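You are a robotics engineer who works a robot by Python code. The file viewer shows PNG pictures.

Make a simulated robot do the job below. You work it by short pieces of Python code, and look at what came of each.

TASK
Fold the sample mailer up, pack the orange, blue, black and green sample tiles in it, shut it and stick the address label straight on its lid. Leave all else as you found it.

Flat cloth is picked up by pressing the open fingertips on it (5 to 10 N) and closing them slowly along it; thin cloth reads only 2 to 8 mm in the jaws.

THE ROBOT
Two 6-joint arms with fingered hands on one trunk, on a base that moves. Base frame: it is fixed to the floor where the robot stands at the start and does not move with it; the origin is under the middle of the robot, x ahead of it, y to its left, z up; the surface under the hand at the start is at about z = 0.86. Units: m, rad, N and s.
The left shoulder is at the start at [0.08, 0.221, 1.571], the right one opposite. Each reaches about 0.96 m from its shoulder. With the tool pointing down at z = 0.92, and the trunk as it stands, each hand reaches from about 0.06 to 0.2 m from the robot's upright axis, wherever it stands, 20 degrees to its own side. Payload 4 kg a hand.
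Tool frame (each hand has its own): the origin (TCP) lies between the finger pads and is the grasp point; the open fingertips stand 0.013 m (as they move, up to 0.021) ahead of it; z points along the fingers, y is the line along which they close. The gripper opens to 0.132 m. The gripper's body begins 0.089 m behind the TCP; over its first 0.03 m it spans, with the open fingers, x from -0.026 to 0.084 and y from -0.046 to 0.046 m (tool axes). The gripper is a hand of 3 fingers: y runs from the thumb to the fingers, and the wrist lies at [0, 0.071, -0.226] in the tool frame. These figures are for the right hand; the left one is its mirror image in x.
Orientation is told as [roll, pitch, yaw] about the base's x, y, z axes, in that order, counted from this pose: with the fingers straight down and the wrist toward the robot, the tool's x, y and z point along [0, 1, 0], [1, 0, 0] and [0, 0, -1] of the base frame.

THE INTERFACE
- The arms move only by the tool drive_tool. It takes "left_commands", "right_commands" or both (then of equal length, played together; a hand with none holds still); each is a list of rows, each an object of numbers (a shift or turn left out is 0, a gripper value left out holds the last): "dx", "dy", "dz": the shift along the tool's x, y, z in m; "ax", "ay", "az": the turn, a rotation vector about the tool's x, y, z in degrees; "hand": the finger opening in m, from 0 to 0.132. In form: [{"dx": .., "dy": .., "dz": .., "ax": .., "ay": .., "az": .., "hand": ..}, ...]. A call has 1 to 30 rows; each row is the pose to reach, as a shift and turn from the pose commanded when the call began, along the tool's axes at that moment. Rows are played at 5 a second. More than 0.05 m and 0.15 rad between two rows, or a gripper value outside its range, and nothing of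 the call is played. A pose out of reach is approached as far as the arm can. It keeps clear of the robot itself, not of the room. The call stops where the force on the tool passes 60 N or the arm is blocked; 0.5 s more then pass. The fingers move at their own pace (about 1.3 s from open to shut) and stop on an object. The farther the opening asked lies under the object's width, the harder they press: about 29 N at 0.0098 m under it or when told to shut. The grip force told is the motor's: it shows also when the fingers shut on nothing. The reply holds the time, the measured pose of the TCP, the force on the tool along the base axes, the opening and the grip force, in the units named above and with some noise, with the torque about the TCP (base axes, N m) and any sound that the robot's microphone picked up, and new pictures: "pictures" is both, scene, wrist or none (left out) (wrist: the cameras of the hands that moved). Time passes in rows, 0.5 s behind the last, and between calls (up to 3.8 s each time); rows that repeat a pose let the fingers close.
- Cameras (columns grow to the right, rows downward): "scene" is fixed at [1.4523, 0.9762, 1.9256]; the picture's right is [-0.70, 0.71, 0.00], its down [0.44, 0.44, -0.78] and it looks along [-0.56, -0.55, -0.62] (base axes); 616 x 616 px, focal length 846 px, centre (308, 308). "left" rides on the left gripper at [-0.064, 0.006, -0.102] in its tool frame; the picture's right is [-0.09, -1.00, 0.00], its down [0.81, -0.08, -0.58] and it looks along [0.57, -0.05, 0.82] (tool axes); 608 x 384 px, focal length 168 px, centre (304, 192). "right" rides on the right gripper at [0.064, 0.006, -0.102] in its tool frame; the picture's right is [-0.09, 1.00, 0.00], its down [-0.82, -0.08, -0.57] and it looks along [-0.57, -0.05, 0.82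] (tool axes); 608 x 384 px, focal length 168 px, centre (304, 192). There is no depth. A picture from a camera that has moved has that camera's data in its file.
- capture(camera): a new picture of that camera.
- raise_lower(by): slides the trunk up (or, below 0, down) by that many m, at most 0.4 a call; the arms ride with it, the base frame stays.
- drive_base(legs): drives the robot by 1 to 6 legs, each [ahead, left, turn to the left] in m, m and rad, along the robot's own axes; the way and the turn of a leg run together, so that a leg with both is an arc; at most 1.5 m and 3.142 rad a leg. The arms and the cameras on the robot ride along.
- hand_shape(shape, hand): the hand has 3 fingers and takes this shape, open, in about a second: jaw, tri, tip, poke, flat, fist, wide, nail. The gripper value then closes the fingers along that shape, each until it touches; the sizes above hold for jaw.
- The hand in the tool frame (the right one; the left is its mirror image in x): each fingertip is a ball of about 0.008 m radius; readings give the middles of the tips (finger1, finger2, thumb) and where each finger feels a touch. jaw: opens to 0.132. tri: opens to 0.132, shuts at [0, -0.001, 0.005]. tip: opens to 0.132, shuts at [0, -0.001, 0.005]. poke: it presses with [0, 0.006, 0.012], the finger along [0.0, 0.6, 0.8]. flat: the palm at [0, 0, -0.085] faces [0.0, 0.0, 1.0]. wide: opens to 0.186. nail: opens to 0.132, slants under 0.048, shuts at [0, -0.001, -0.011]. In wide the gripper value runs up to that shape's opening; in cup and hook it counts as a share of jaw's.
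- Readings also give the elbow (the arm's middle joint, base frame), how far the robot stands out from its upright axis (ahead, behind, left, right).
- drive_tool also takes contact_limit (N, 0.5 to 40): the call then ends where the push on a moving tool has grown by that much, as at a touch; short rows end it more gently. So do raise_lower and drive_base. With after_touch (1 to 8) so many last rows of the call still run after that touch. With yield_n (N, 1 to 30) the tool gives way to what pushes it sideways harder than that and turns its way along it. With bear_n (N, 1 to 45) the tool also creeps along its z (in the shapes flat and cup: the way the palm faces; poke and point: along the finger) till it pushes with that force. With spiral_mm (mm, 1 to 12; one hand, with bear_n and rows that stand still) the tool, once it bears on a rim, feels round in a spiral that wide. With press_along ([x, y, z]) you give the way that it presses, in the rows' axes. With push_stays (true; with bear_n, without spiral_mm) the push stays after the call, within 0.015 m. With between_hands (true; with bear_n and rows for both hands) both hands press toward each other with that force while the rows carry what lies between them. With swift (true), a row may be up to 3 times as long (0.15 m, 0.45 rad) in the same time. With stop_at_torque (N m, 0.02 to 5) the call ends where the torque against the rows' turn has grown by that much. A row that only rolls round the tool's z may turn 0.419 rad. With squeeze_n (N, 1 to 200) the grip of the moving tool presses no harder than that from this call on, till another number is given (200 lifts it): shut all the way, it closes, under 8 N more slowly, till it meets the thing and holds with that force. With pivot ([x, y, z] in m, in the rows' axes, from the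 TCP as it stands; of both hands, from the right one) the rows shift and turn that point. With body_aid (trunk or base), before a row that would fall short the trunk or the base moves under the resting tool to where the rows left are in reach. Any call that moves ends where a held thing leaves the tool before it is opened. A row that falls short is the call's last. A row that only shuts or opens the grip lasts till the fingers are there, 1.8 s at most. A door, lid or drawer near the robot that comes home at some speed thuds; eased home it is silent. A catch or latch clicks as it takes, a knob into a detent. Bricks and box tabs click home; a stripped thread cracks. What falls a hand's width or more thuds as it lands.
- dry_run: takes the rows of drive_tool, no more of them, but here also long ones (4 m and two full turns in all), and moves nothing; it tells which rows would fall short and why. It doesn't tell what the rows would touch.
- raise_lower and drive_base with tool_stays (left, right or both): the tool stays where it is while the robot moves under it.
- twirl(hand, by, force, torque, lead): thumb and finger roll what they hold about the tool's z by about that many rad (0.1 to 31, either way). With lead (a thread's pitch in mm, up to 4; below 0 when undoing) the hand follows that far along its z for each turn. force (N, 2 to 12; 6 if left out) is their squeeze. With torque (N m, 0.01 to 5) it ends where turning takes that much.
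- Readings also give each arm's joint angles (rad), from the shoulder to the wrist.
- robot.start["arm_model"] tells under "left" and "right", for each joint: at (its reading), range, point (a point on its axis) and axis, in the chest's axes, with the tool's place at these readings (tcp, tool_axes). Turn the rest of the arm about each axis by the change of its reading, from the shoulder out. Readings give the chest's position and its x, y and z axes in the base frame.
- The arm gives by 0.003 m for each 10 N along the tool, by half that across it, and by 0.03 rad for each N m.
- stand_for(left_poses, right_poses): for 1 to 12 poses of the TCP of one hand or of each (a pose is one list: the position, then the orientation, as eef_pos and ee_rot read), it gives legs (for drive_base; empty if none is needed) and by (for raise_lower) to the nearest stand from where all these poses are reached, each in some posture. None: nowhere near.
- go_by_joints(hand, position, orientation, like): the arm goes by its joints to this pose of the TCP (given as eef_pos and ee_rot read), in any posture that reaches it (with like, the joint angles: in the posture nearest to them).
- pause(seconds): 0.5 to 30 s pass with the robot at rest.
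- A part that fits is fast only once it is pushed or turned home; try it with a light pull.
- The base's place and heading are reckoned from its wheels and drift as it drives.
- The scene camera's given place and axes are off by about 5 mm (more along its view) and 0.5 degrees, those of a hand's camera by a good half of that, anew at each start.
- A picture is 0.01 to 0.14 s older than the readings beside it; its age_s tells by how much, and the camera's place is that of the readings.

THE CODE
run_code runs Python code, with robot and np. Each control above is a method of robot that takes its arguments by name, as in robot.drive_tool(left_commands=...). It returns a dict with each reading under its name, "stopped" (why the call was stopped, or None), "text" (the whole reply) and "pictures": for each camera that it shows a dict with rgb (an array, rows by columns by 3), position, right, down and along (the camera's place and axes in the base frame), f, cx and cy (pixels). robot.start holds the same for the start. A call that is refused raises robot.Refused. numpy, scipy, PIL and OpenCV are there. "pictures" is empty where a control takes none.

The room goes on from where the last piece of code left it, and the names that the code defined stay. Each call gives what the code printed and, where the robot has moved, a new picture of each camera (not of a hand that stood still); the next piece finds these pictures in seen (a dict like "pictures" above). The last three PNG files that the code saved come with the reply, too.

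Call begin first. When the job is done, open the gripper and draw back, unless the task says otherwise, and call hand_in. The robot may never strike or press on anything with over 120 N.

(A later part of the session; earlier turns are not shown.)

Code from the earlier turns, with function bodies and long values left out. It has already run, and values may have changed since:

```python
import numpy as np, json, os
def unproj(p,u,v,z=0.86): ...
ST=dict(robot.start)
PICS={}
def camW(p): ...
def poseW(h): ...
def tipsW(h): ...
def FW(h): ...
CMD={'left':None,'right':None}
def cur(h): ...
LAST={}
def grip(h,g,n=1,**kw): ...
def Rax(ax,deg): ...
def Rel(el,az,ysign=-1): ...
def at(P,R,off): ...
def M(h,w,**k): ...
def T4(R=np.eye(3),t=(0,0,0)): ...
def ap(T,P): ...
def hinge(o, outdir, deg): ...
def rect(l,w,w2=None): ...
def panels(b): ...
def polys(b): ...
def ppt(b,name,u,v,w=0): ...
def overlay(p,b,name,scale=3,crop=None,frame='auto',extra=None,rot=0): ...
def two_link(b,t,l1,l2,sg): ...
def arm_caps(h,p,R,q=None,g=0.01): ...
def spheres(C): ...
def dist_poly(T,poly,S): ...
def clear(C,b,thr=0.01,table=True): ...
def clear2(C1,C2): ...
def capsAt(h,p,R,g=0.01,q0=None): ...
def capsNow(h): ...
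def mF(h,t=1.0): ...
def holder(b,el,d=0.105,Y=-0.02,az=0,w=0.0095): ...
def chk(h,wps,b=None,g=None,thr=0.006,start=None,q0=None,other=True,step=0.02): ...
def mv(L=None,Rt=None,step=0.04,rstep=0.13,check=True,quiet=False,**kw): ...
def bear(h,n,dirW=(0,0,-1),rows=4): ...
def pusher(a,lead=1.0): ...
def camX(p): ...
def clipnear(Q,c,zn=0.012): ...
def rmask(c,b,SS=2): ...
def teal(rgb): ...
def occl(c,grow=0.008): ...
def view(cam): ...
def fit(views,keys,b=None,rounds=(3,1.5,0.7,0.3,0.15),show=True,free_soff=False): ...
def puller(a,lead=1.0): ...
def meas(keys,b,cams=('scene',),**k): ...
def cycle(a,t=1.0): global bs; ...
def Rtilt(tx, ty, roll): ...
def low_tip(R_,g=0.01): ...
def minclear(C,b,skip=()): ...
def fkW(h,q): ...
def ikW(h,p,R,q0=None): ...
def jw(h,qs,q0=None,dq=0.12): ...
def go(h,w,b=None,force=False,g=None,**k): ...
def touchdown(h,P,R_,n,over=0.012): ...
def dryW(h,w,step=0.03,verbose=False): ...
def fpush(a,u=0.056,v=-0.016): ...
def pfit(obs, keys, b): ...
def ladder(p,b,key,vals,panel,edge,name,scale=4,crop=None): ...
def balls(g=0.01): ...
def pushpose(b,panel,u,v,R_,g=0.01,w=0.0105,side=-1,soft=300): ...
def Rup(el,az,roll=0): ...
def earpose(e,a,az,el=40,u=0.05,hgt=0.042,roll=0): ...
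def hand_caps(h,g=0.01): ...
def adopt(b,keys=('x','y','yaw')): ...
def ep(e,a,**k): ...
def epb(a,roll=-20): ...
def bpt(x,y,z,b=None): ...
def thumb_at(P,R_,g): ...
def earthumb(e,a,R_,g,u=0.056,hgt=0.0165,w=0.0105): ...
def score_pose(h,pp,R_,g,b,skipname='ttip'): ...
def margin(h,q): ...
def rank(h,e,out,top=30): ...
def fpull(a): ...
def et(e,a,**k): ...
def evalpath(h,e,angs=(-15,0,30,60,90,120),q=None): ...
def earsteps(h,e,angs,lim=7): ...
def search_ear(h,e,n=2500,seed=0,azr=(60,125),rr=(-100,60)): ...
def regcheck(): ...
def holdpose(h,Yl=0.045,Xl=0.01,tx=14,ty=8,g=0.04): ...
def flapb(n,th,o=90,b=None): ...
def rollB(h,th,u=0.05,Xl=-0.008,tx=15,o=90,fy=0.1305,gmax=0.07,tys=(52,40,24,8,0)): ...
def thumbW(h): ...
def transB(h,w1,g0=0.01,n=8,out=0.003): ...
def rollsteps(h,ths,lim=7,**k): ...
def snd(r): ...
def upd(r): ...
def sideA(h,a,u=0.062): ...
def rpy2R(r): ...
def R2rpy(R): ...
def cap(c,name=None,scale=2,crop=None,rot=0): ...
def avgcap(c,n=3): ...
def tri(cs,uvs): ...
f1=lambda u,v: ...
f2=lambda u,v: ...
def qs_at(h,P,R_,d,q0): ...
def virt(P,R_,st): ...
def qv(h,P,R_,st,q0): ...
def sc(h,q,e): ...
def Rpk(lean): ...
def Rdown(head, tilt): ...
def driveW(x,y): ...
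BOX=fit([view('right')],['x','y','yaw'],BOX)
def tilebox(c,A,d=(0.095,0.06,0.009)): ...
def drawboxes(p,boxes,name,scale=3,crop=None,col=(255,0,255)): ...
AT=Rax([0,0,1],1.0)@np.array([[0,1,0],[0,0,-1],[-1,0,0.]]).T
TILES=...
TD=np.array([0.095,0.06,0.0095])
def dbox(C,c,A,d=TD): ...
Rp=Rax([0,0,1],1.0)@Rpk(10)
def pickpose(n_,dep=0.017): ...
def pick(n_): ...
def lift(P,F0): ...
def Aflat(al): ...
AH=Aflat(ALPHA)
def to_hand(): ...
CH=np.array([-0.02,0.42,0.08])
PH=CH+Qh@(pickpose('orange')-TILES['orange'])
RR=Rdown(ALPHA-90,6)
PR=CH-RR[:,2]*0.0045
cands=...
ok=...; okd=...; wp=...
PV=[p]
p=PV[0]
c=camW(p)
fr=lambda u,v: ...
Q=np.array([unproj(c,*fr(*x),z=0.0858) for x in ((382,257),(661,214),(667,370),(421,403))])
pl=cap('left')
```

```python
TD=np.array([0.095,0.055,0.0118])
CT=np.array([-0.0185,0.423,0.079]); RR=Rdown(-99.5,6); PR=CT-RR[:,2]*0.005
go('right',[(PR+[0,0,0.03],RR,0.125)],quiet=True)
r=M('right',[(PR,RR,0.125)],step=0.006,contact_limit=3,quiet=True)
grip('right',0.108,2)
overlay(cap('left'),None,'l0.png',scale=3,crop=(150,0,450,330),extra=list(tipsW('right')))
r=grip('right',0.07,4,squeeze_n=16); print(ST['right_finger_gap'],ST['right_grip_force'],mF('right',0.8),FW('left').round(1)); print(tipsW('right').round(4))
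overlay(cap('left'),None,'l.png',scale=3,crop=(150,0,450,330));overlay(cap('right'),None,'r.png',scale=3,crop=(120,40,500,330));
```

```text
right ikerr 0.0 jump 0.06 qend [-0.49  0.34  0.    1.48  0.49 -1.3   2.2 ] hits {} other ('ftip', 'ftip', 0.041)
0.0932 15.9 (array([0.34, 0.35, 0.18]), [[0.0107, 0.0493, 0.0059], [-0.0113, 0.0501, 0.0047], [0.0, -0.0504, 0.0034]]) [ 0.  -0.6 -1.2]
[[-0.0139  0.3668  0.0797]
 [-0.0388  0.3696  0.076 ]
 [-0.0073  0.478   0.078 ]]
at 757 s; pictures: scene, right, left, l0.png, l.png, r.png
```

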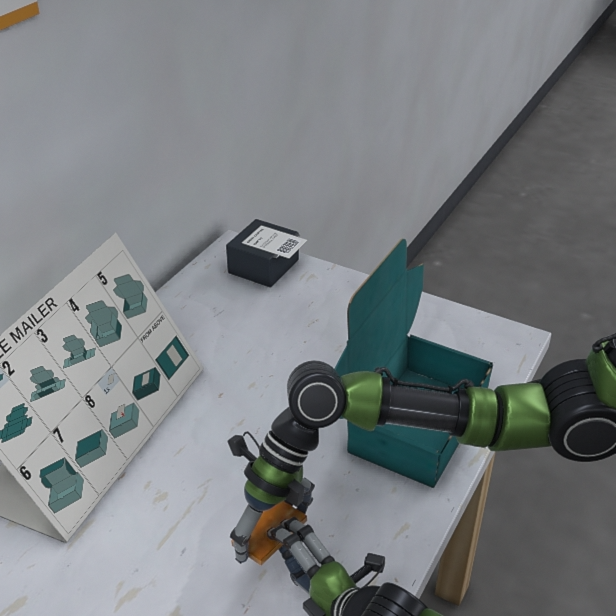

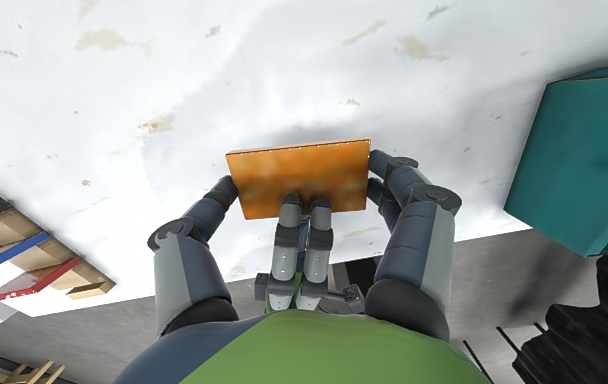

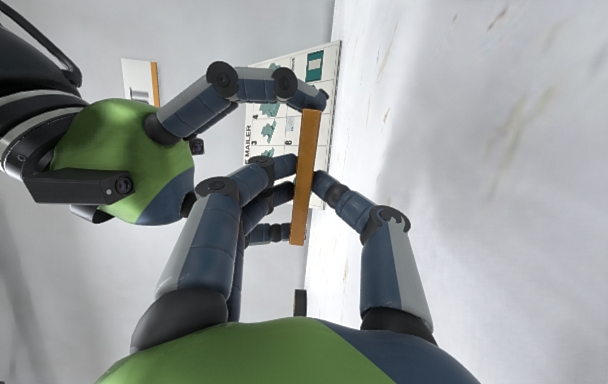

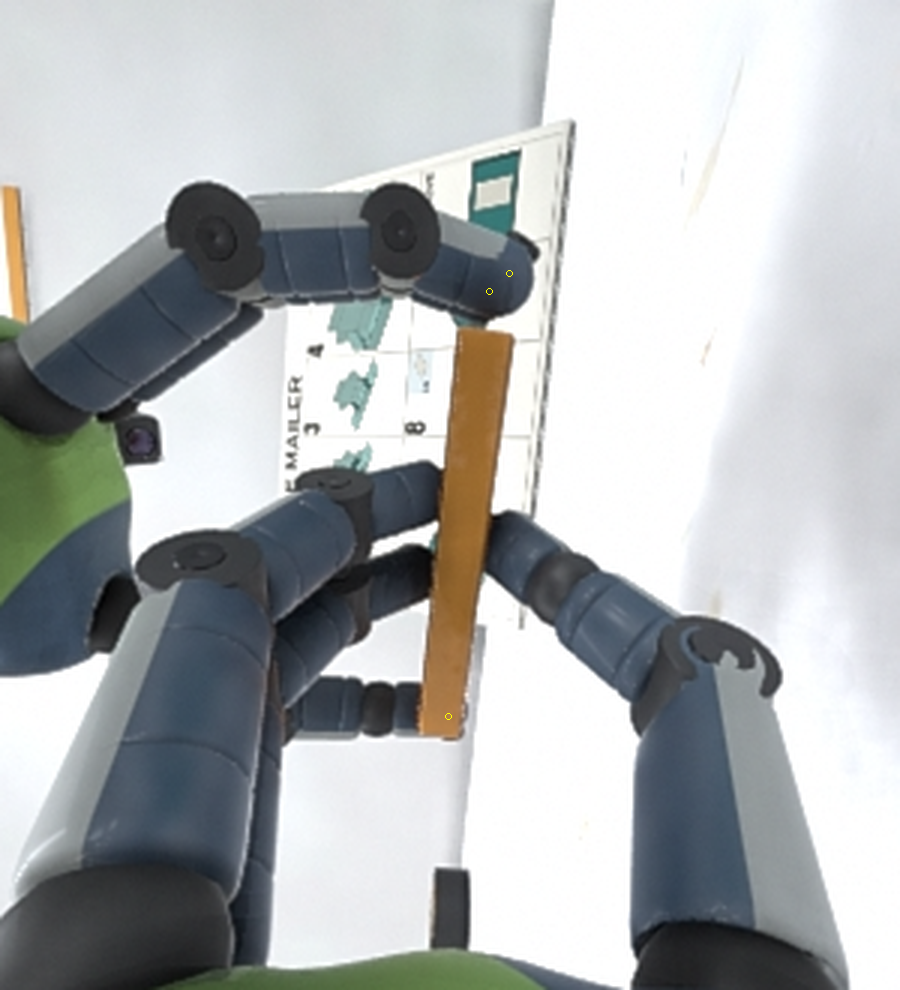

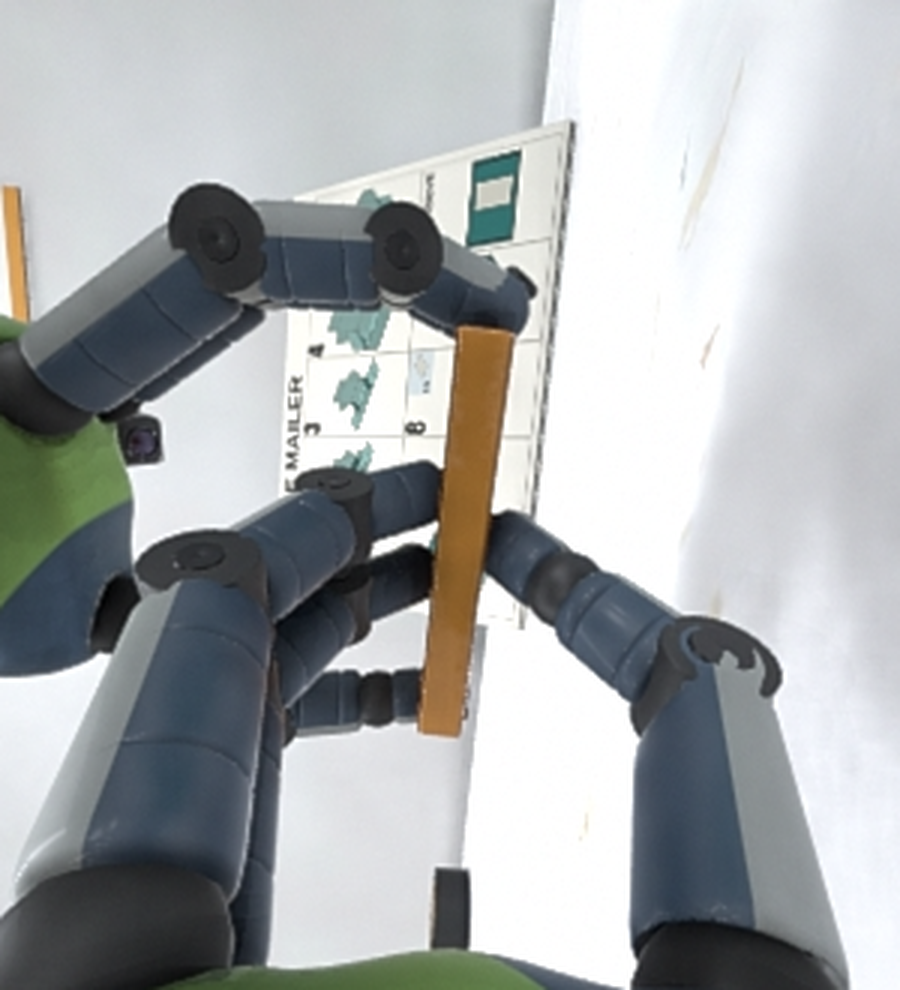

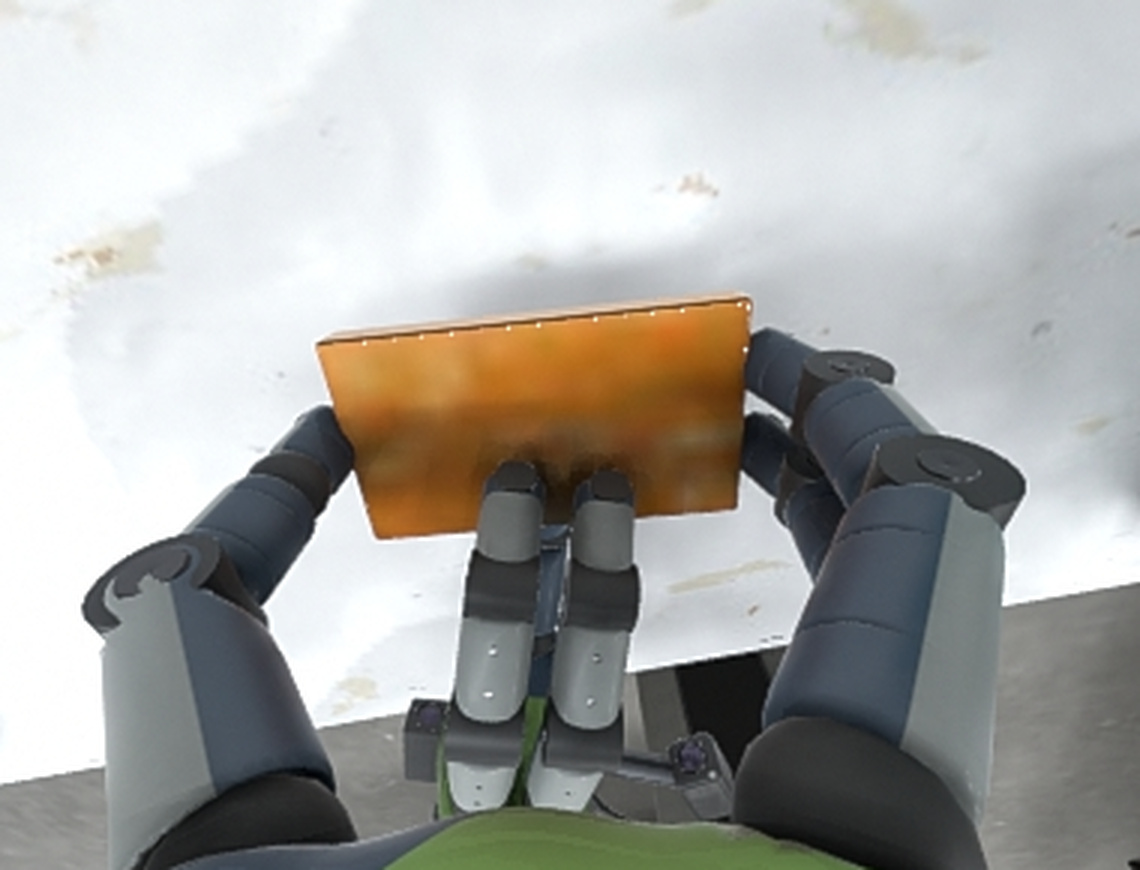

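```python
def letgo_left():
    grip('left',0.036,2,squeeze_n=200); P,R_=cur('left')
    M('left',[(P-R_[:,2]*0.045+[0,0.005,0],R_)],step=0.012,quiet=True)
    print('right holds',ST['right_finger_gap'],ST['right_grip_force'],LAST['r'].get('right_touch'))
letgo_left()
overlay(cap('right'),None,'r0.png',scale=2)
go('left',[(np.array([-0.07,0.60,0.12]),Rax(Rel(30,5,1)[:,2],40)@Rel(30,5,1))],quiet=True)
BOX['y']=0.0545
def Rbox(t): return Rdown(BOX['yaw']-90,t)
def to_box():
    go('right',[(np.array([-0.06,0.36,0.11]),Rdown(-95,8)),(np.array([-0.10,0.28,0.118]),Rbox(12)),(bpt(-0.012,0,0.118),Rbox(14))],step=0.02,quiet=True)
to_box()
overlay(cap('right'),BOX,'r.png',scale=2);
```

```text
right holds 0.0934 16.0 [[0.0117, 0.0508, 0.005], [-0.0116, 0.0501, 0.0063], [-0.0001, -0.0501, 0.0033]]
left ikerr 0.0 jump 0.08 qend [ 0.31 -0.31  0.    2.01  0.65 -1.34  0.32] hits {} other ('ftip', 'tprox', 0.036)
right ikerr 0.0 jump 0.08 qend [ 0.38 -0.03  0.    1.95  0.78 -1.9   1.37] hits {} other ('palm', 'cam', 0.101)
at 768 s; pictures: scene, right, left, r0.png, r.png
```

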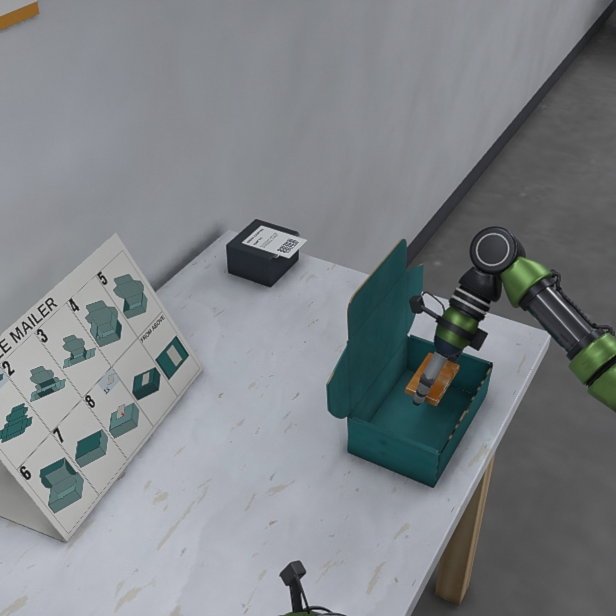

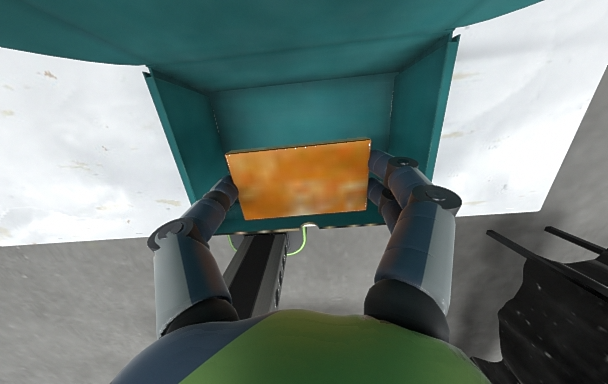

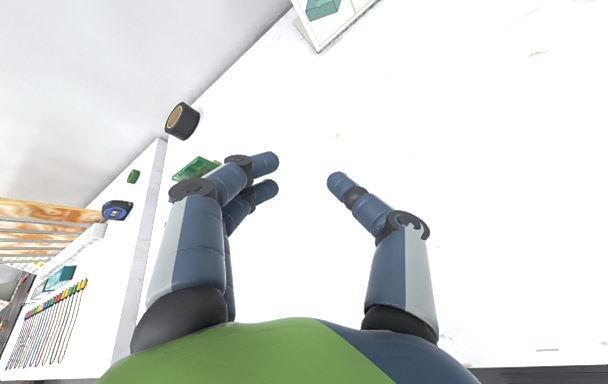

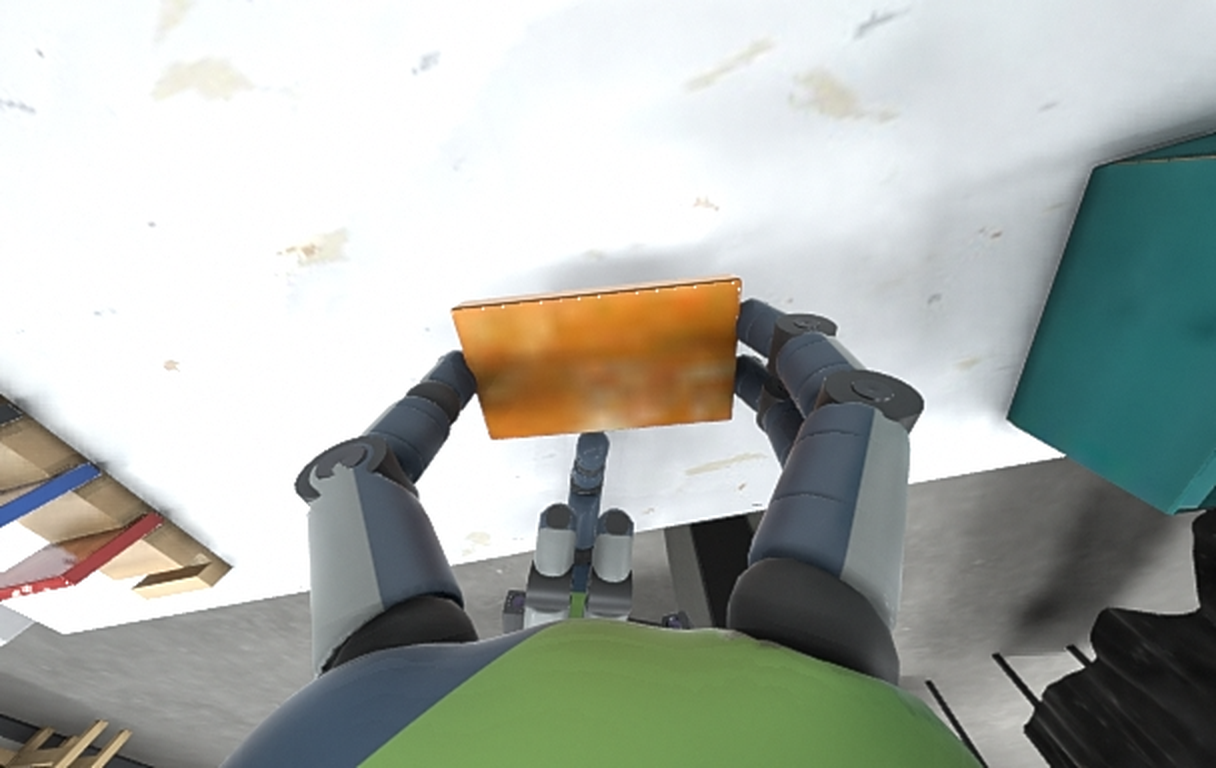

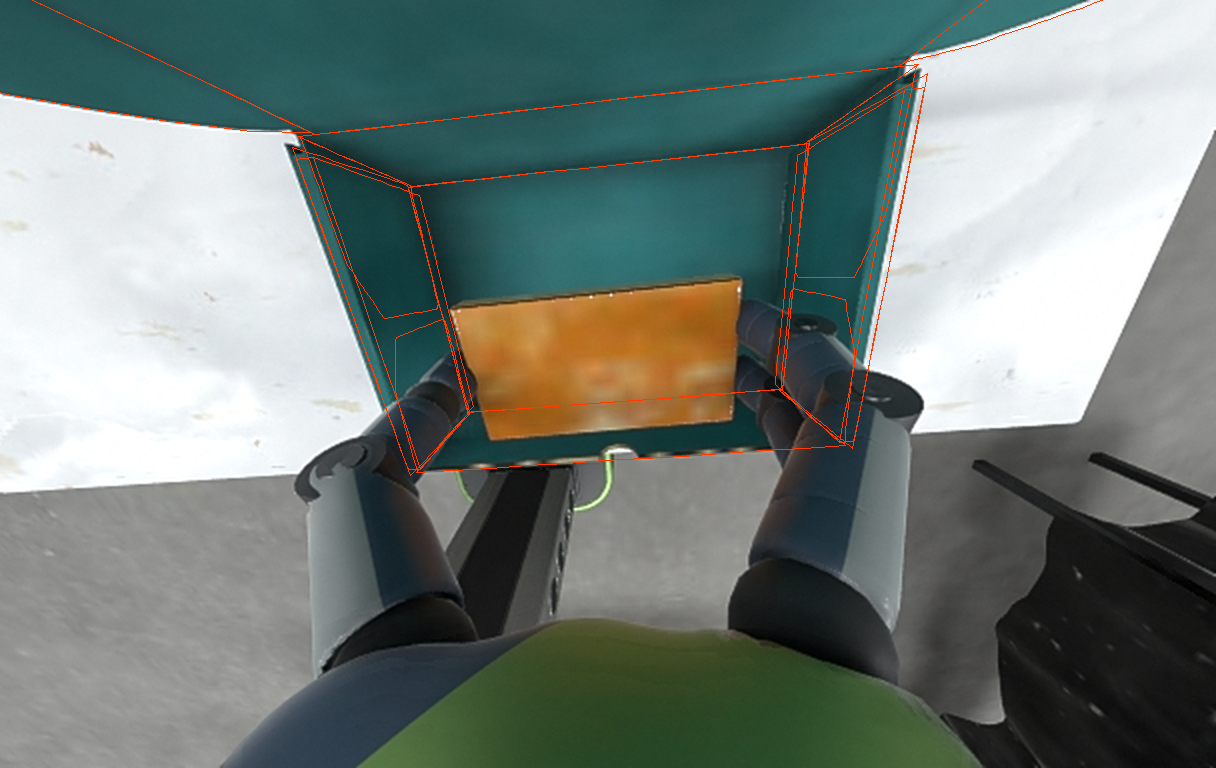

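```python
def place(k,Xl=-0.006):
    zt=0.0025+0.012*k+0.006+0.005
    go('right',[(bpt(Xl,0,max(zt+0.018,0.06)),Rbox(7)),(bpt(Xl,0,zt+0.013),Rbox(6))],step=0.015,quiet=True)
    r=M('right',[(bpt(Xl,0,zt-0.005),Rbox(6))],step=0.002,contact_limit=2.0,quiet=True)
    print('down z',poseW('right')[0].round(4),'want',zt,FW('right').round(1),r.get('right_touch'),r['stopped'])
    return r
def release():
    P,R_=poseW('right')
    grip('right',0.102,2); grip('right',0.116,2,squeeze_n=200)
    CMD['right']=None
    M('right',[(P+[0,0,0.02],R_)],step=0.005,quiet=True)
    go('right',[(bpt(-0.012,0,0.07),Rbox(8)),(bpt(-0.015,0,0.118),Rbox(14))],step=0.02,quiet=True)
r=place(0)
overlay(cap('right'),None,'r0.png',scale=2)
release()
overlay(cap('right'),None,'r.png',scale=2);
```

```text
right ikerr 0.0 jump 0.08 qend [ 0.35  0.04  0.    1.62  0.7  -1.79  1.29] hits {} other ('elbow', 'elbow', 0.294)
stop: stopped in row 7 (right hand): the force on the tool changed by as muc [(array([-0.0938,  0.0554,  0.0182]), array([0.4, 0.3, 0.6]))]
down z [-0.0938  0.0554  0.0182] want 0.013500000000000002 [0.4 0.3 0.6] [[0.0114, 0.0504, 0.0045], [-0.0113, 0.0512, 0.0053], [-0.0008, -0.051, 0.0039]] stopped in row 7 (right hand): the force on the tool changed by as much as was asked; the commanded pose now lies on the row's line, as far along as the tool got
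right ikerr 0.0 jump 0.06 qend [ 0.39 -0.03  0.    1.95  0.78 -1.9   1.36] hits {} other ('elbow', 'elbow', 0.289)
at 777 s; pictures: scene, right, r0.png, r.png
```

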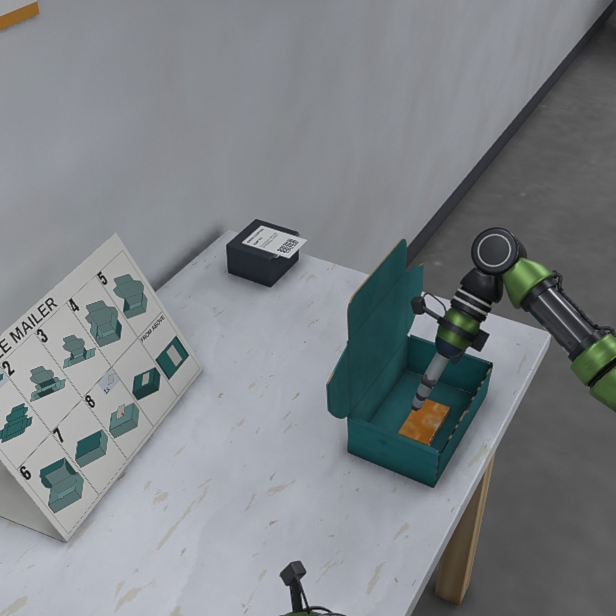

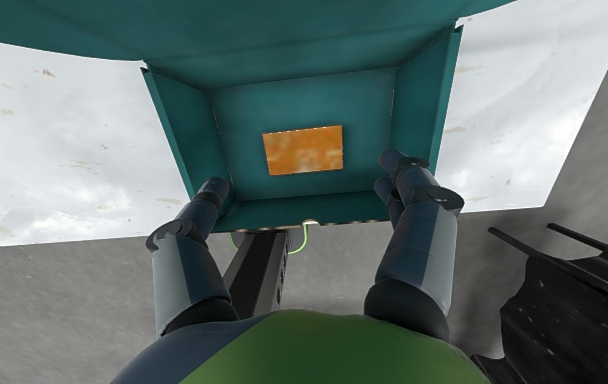

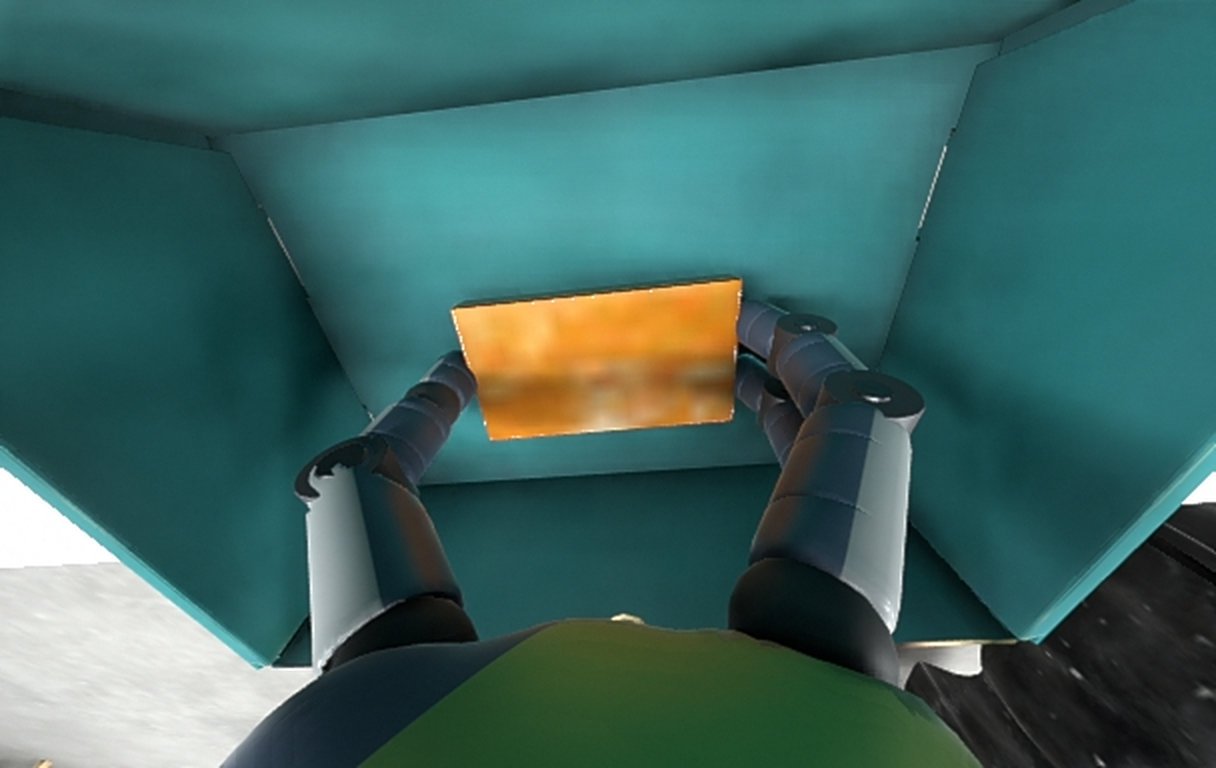

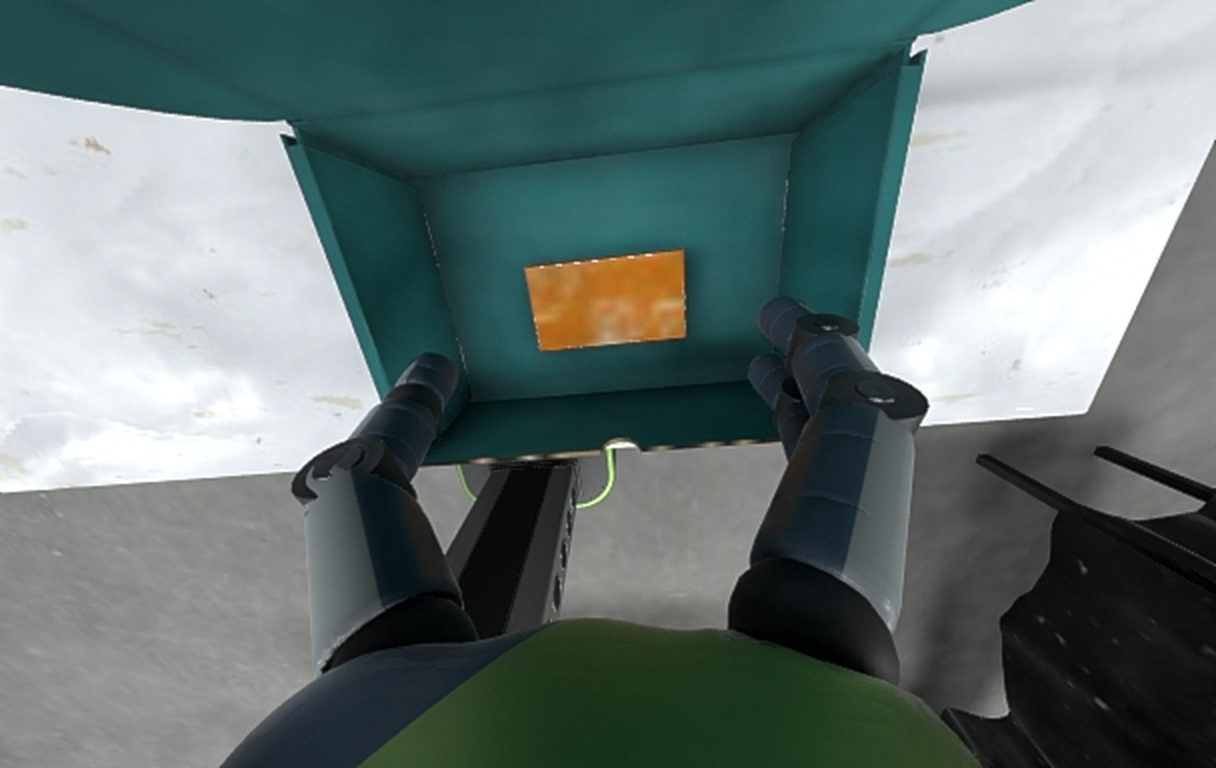

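```python
def over(n_):
    P=pickpose(n_)
    go('left',[(np.array([-0.09,0.73,0.14]),Rel(55,45,1),0.026)],quiet=True)
    go('left',[(P+[0,-0.015,0.07],Rp,0.026),(P+[0,0,0.04],Rp,0.026)],quiet=True)
    p=avgcap('left',2); drawboxes(p,[tilebox(TILES[k]+[0,0,0.0025],AT,TD) for k in TILES],'l.png',crop=(130,40,530,300))
over('blue')
```

```text
left ikerr 0.0 jump 0.1 qend [ 0.44 -0.2   0.    2.08  0.54 -1.16  1.64] hits {} other ('elbow', 'elbow', 0.284)
left ikerr 0.0 jump 0.1 qend [ 0.62  0.28  0.    1.5   0.3  -1.12  2.42] hits {} other ('elbow', 'elbow', 0.293)
at 782 s; pictures: scene, left, l.png
```

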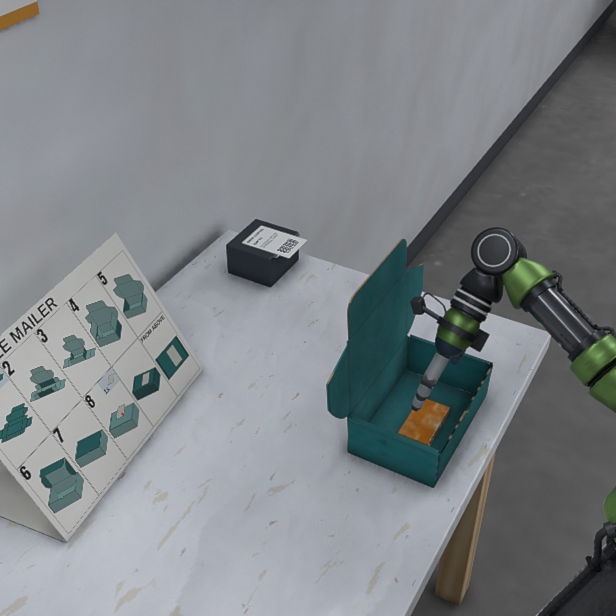

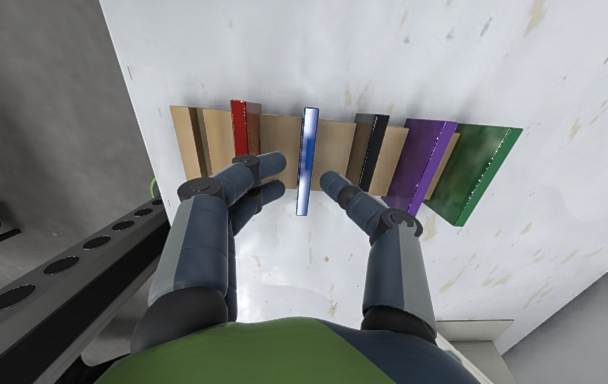

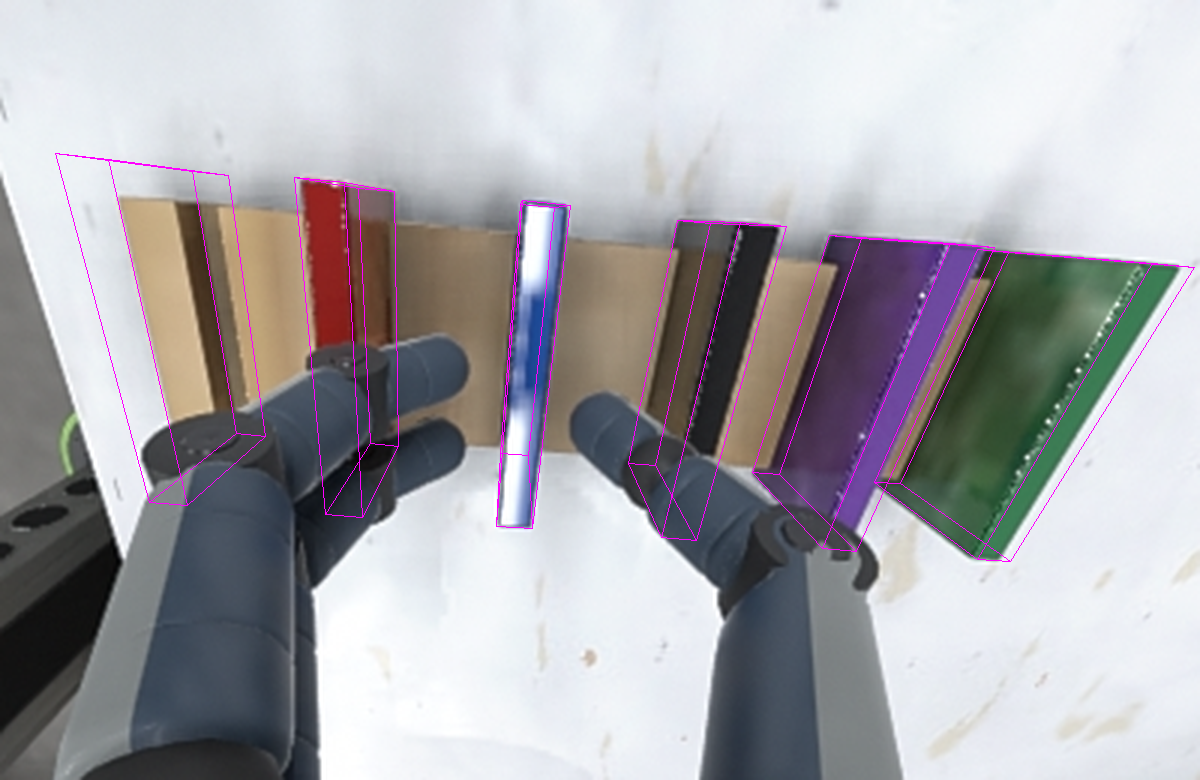

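```python
def pick(n_):
    P=pickpose(n_)
    F0=mF('left',0.5)[0]
    r=M('left',[(P,Rp,0.026)],step=0.005,contact_limit=3,quiet=True)
    if r['stopped']: raise RuntimeError('touch')
    r=grip('left',0.0,3,squeeze_n=22); F=mF('left',0.5); print('closed',ST['left_finger_gap'],ST['left_grip_force'],F)
    if not 0.006<ST['left_finger_gap']<0.014: raise RuntimeError('gap')
    return P,F0
def present():
    wp=to_hand(); go('left',wp[:1],step=0.03,rstep=0.1,quiet=True); go('left',wp[1:],step=0.03,rstep=0.1,quiet=True)
    go('right',[(np.array([-0.10,0.27,0.14]),Rbox(13),0.125),(PR+[-0.005,0,0.075],RR,0.125),(PR+[0,0,0.04],RR,0.125)],step=0.03,quiet=True)
    p=avgcap('right',2); drawboxes(p,[tilebox(CT+[0,0.0035,0],Aflat(-9.5),TD)],'r.png',scale=3,crop=(120,40,500,330))
    p=cap('left'); drawboxes(p,[tilebox(CH,AH,TD)],'l.png',scale=2)
P,F0=pick('blue'); lift(P,F0); cap('left','l0.png'); present()
```

```text
closed 0.0082 21.7 (array([-0.02, -0.13,  0.28]), [[-0.0124, 0.0055, 0.0041], [0.0106, 0.0052, 0.0052], [-0.0001, -0.0061, 0.0042]])
8mm [-0.57 -0.22 -0.85]
30mm [-0.29  0.12 -0.41]
left ikerr 0.0 jump 0.1 qend [ 0.49 -0.21  0.    2.09  0.57 -1.18  1.59] hits {} other ('elbow', 'elbow', 0.285)
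left ikerr 0.0 jump 0.09 qend [-0.19 -0.29  0.    1.64  0.33 -0.52 -0.42] hits {} other ('cam', 'ttip', 0.262)
right ikerr 0.0 jump 0.06 qend [-0.49  0.35  0.    1.5   0.48 -1.33  2.22] hits {} other ('ttip', 'fmid', 0.02)
at 805 s; pictures: scene, right, left, l0.png, r.png, l.png
```

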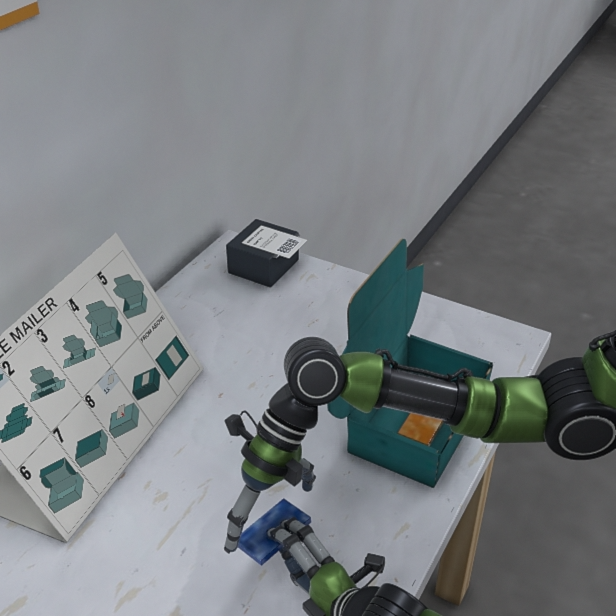

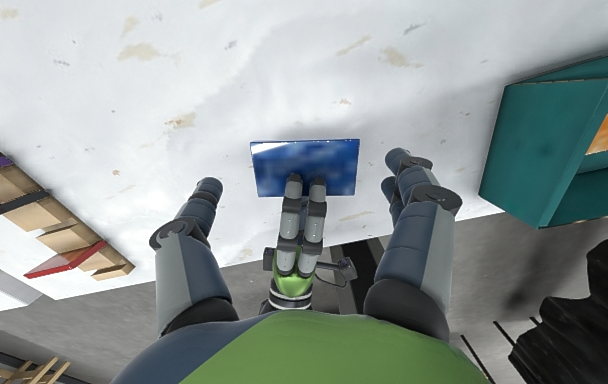

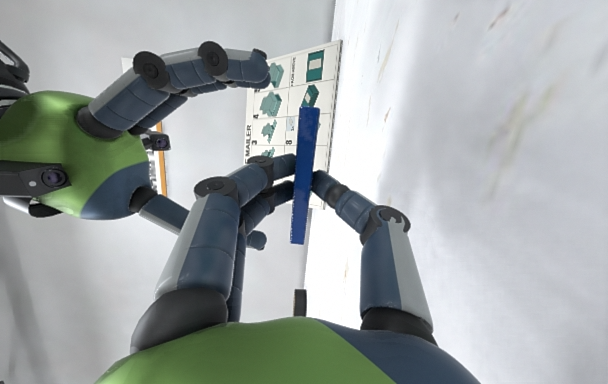

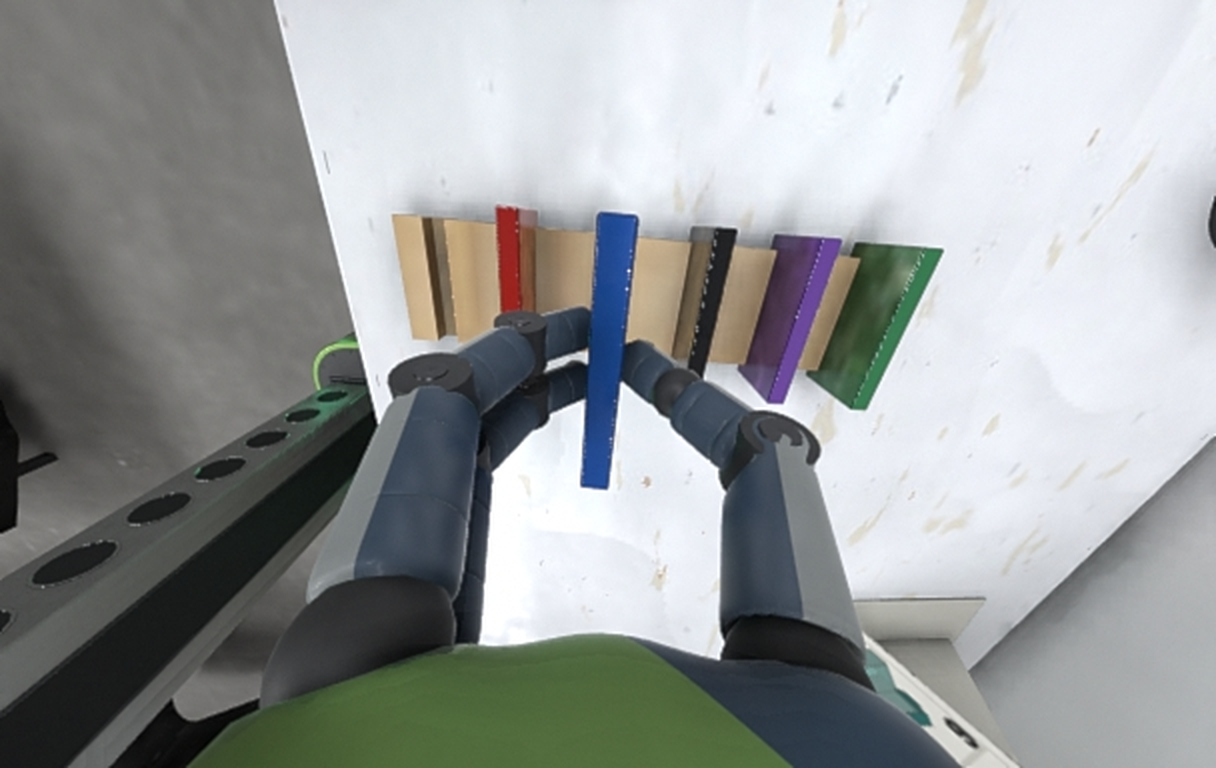

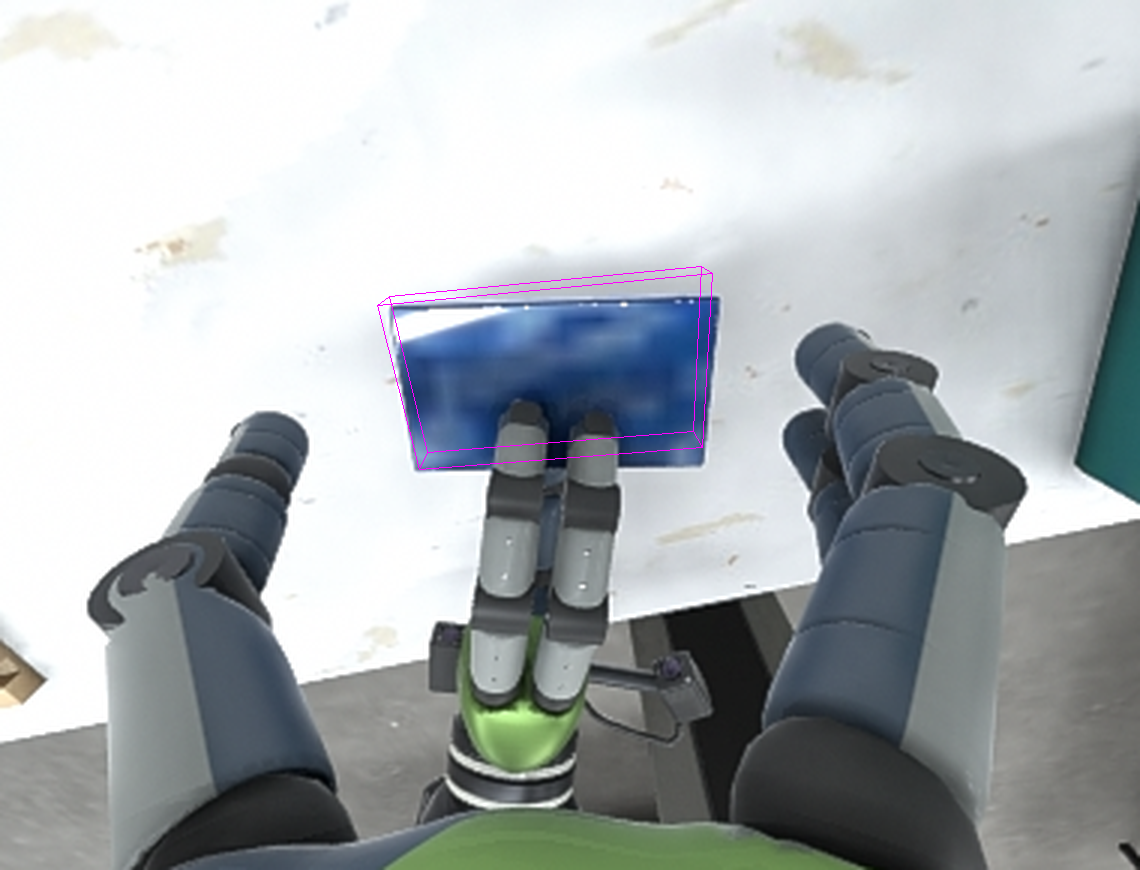

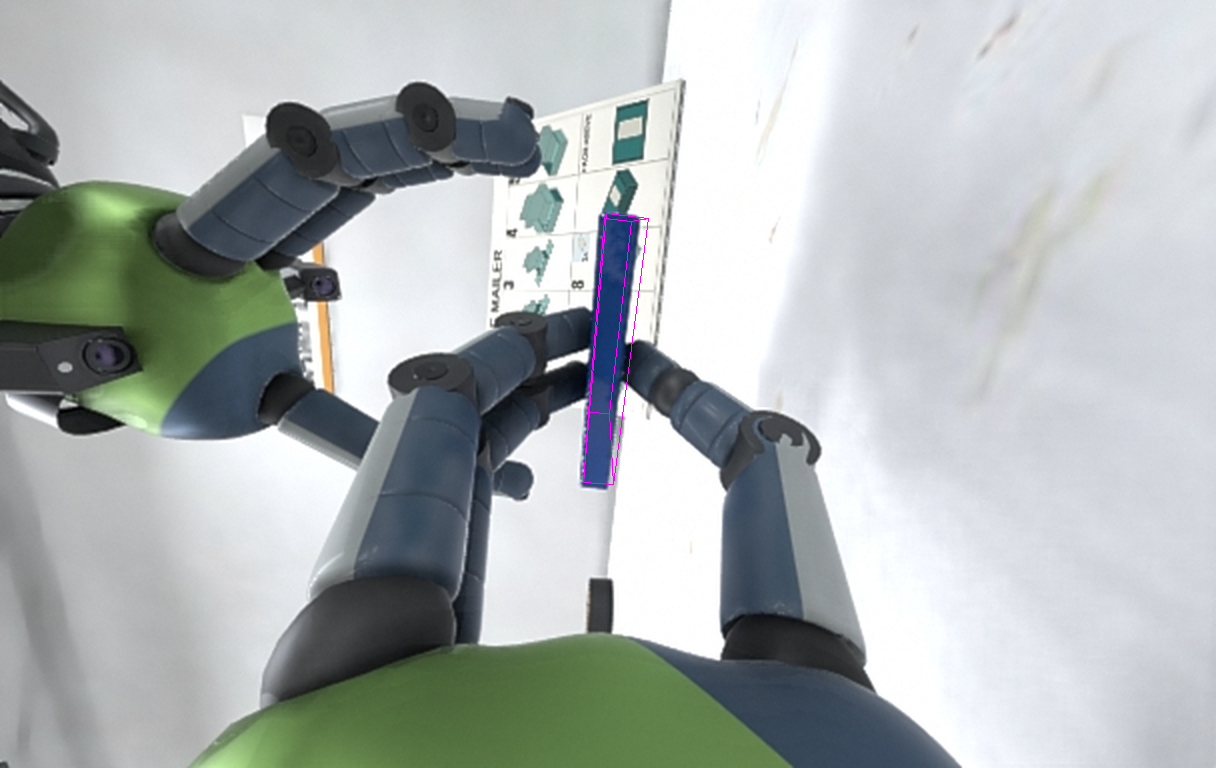

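```python
def tilemeas(corners,z=0.0858):
    c=camW(PICS['right']); fr=lambda u,v:(120+u/3,40+v/3)
    Q=np.array([unproj(c,*fr(*x),z=z) for x in corners]); cen=Q.mean(0)
    y1=np.degrees(np.arctan2(*((Q[0]-Q[3])+(Q[1]-Q[2]))[[1,0]])); y2=np.degrees(np.arctan2(*((Q[0]-Q[1])+(Q[3]-Q[2]))[[1,0]]))-90
    print('centre',cen.round(4),'sides',[round(float(np.linalg.norm(Q[i]-Q[i-1])),4) for i in range(4)],'yaw',round(y1,1),round(y2,1))
    return np.array([cen[0]-0.001,cen[1]-0.0035,0.0795]),(y1+2*y2)/3-0.5
def take(C_,yaw):
    R_=Rdown(yaw-90,6); P=C_-R_[:,2]*0.005
    go('right',[(P+[0,0,0.03],R_,0.125)],quiet=True)
    r=M('right',[(P,R_,0.125)],step=0.006,contact_limit=3,quiet=True)
    if r['stopped']: raise RuntimeError('touch')
    grip('right',0.108,2)
    r=grip('right',0.07,4,squeeze_n=16); F=mF('right',0.8); print(ST['right_finger_gap'],ST['right_grip_force'],F,FW('left').round(1))
    overlay(cap('left'),None,'l.png',scale=3,crop=(150,0,450,330));overlay(cap('right'),None,'r.png',scale=3,crop=(120,40,500,330))
    return F
C_,yaw=tilemeas(((390,305),(719,298),(704,466),(416,470)))
F=take(C_,yaw)
```

```text
centre [-0.0219  0.4256  0.0858] sides [0.0548, 0.0933, 0.0551, 0.097] yaw -12.8 -13.7
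right ikerr 0.0 jump 0.07 qend [-0.5   0.32  0.    1.51  0.44 -1.28  2.29] hits {} other ('fmid', 'fmid', 0.041)
0.0949 16.2 (array([-0.34, -1.08, -0.07]), [[0.0112, 0.051, 0.0051], [-0.0124, 0.05, 0.0048], [-0.0001, -0.049, 0.005]]) [-1.1  1.  -0.7]
at 811 s; pictures: scene, right, l.png, r.png
```

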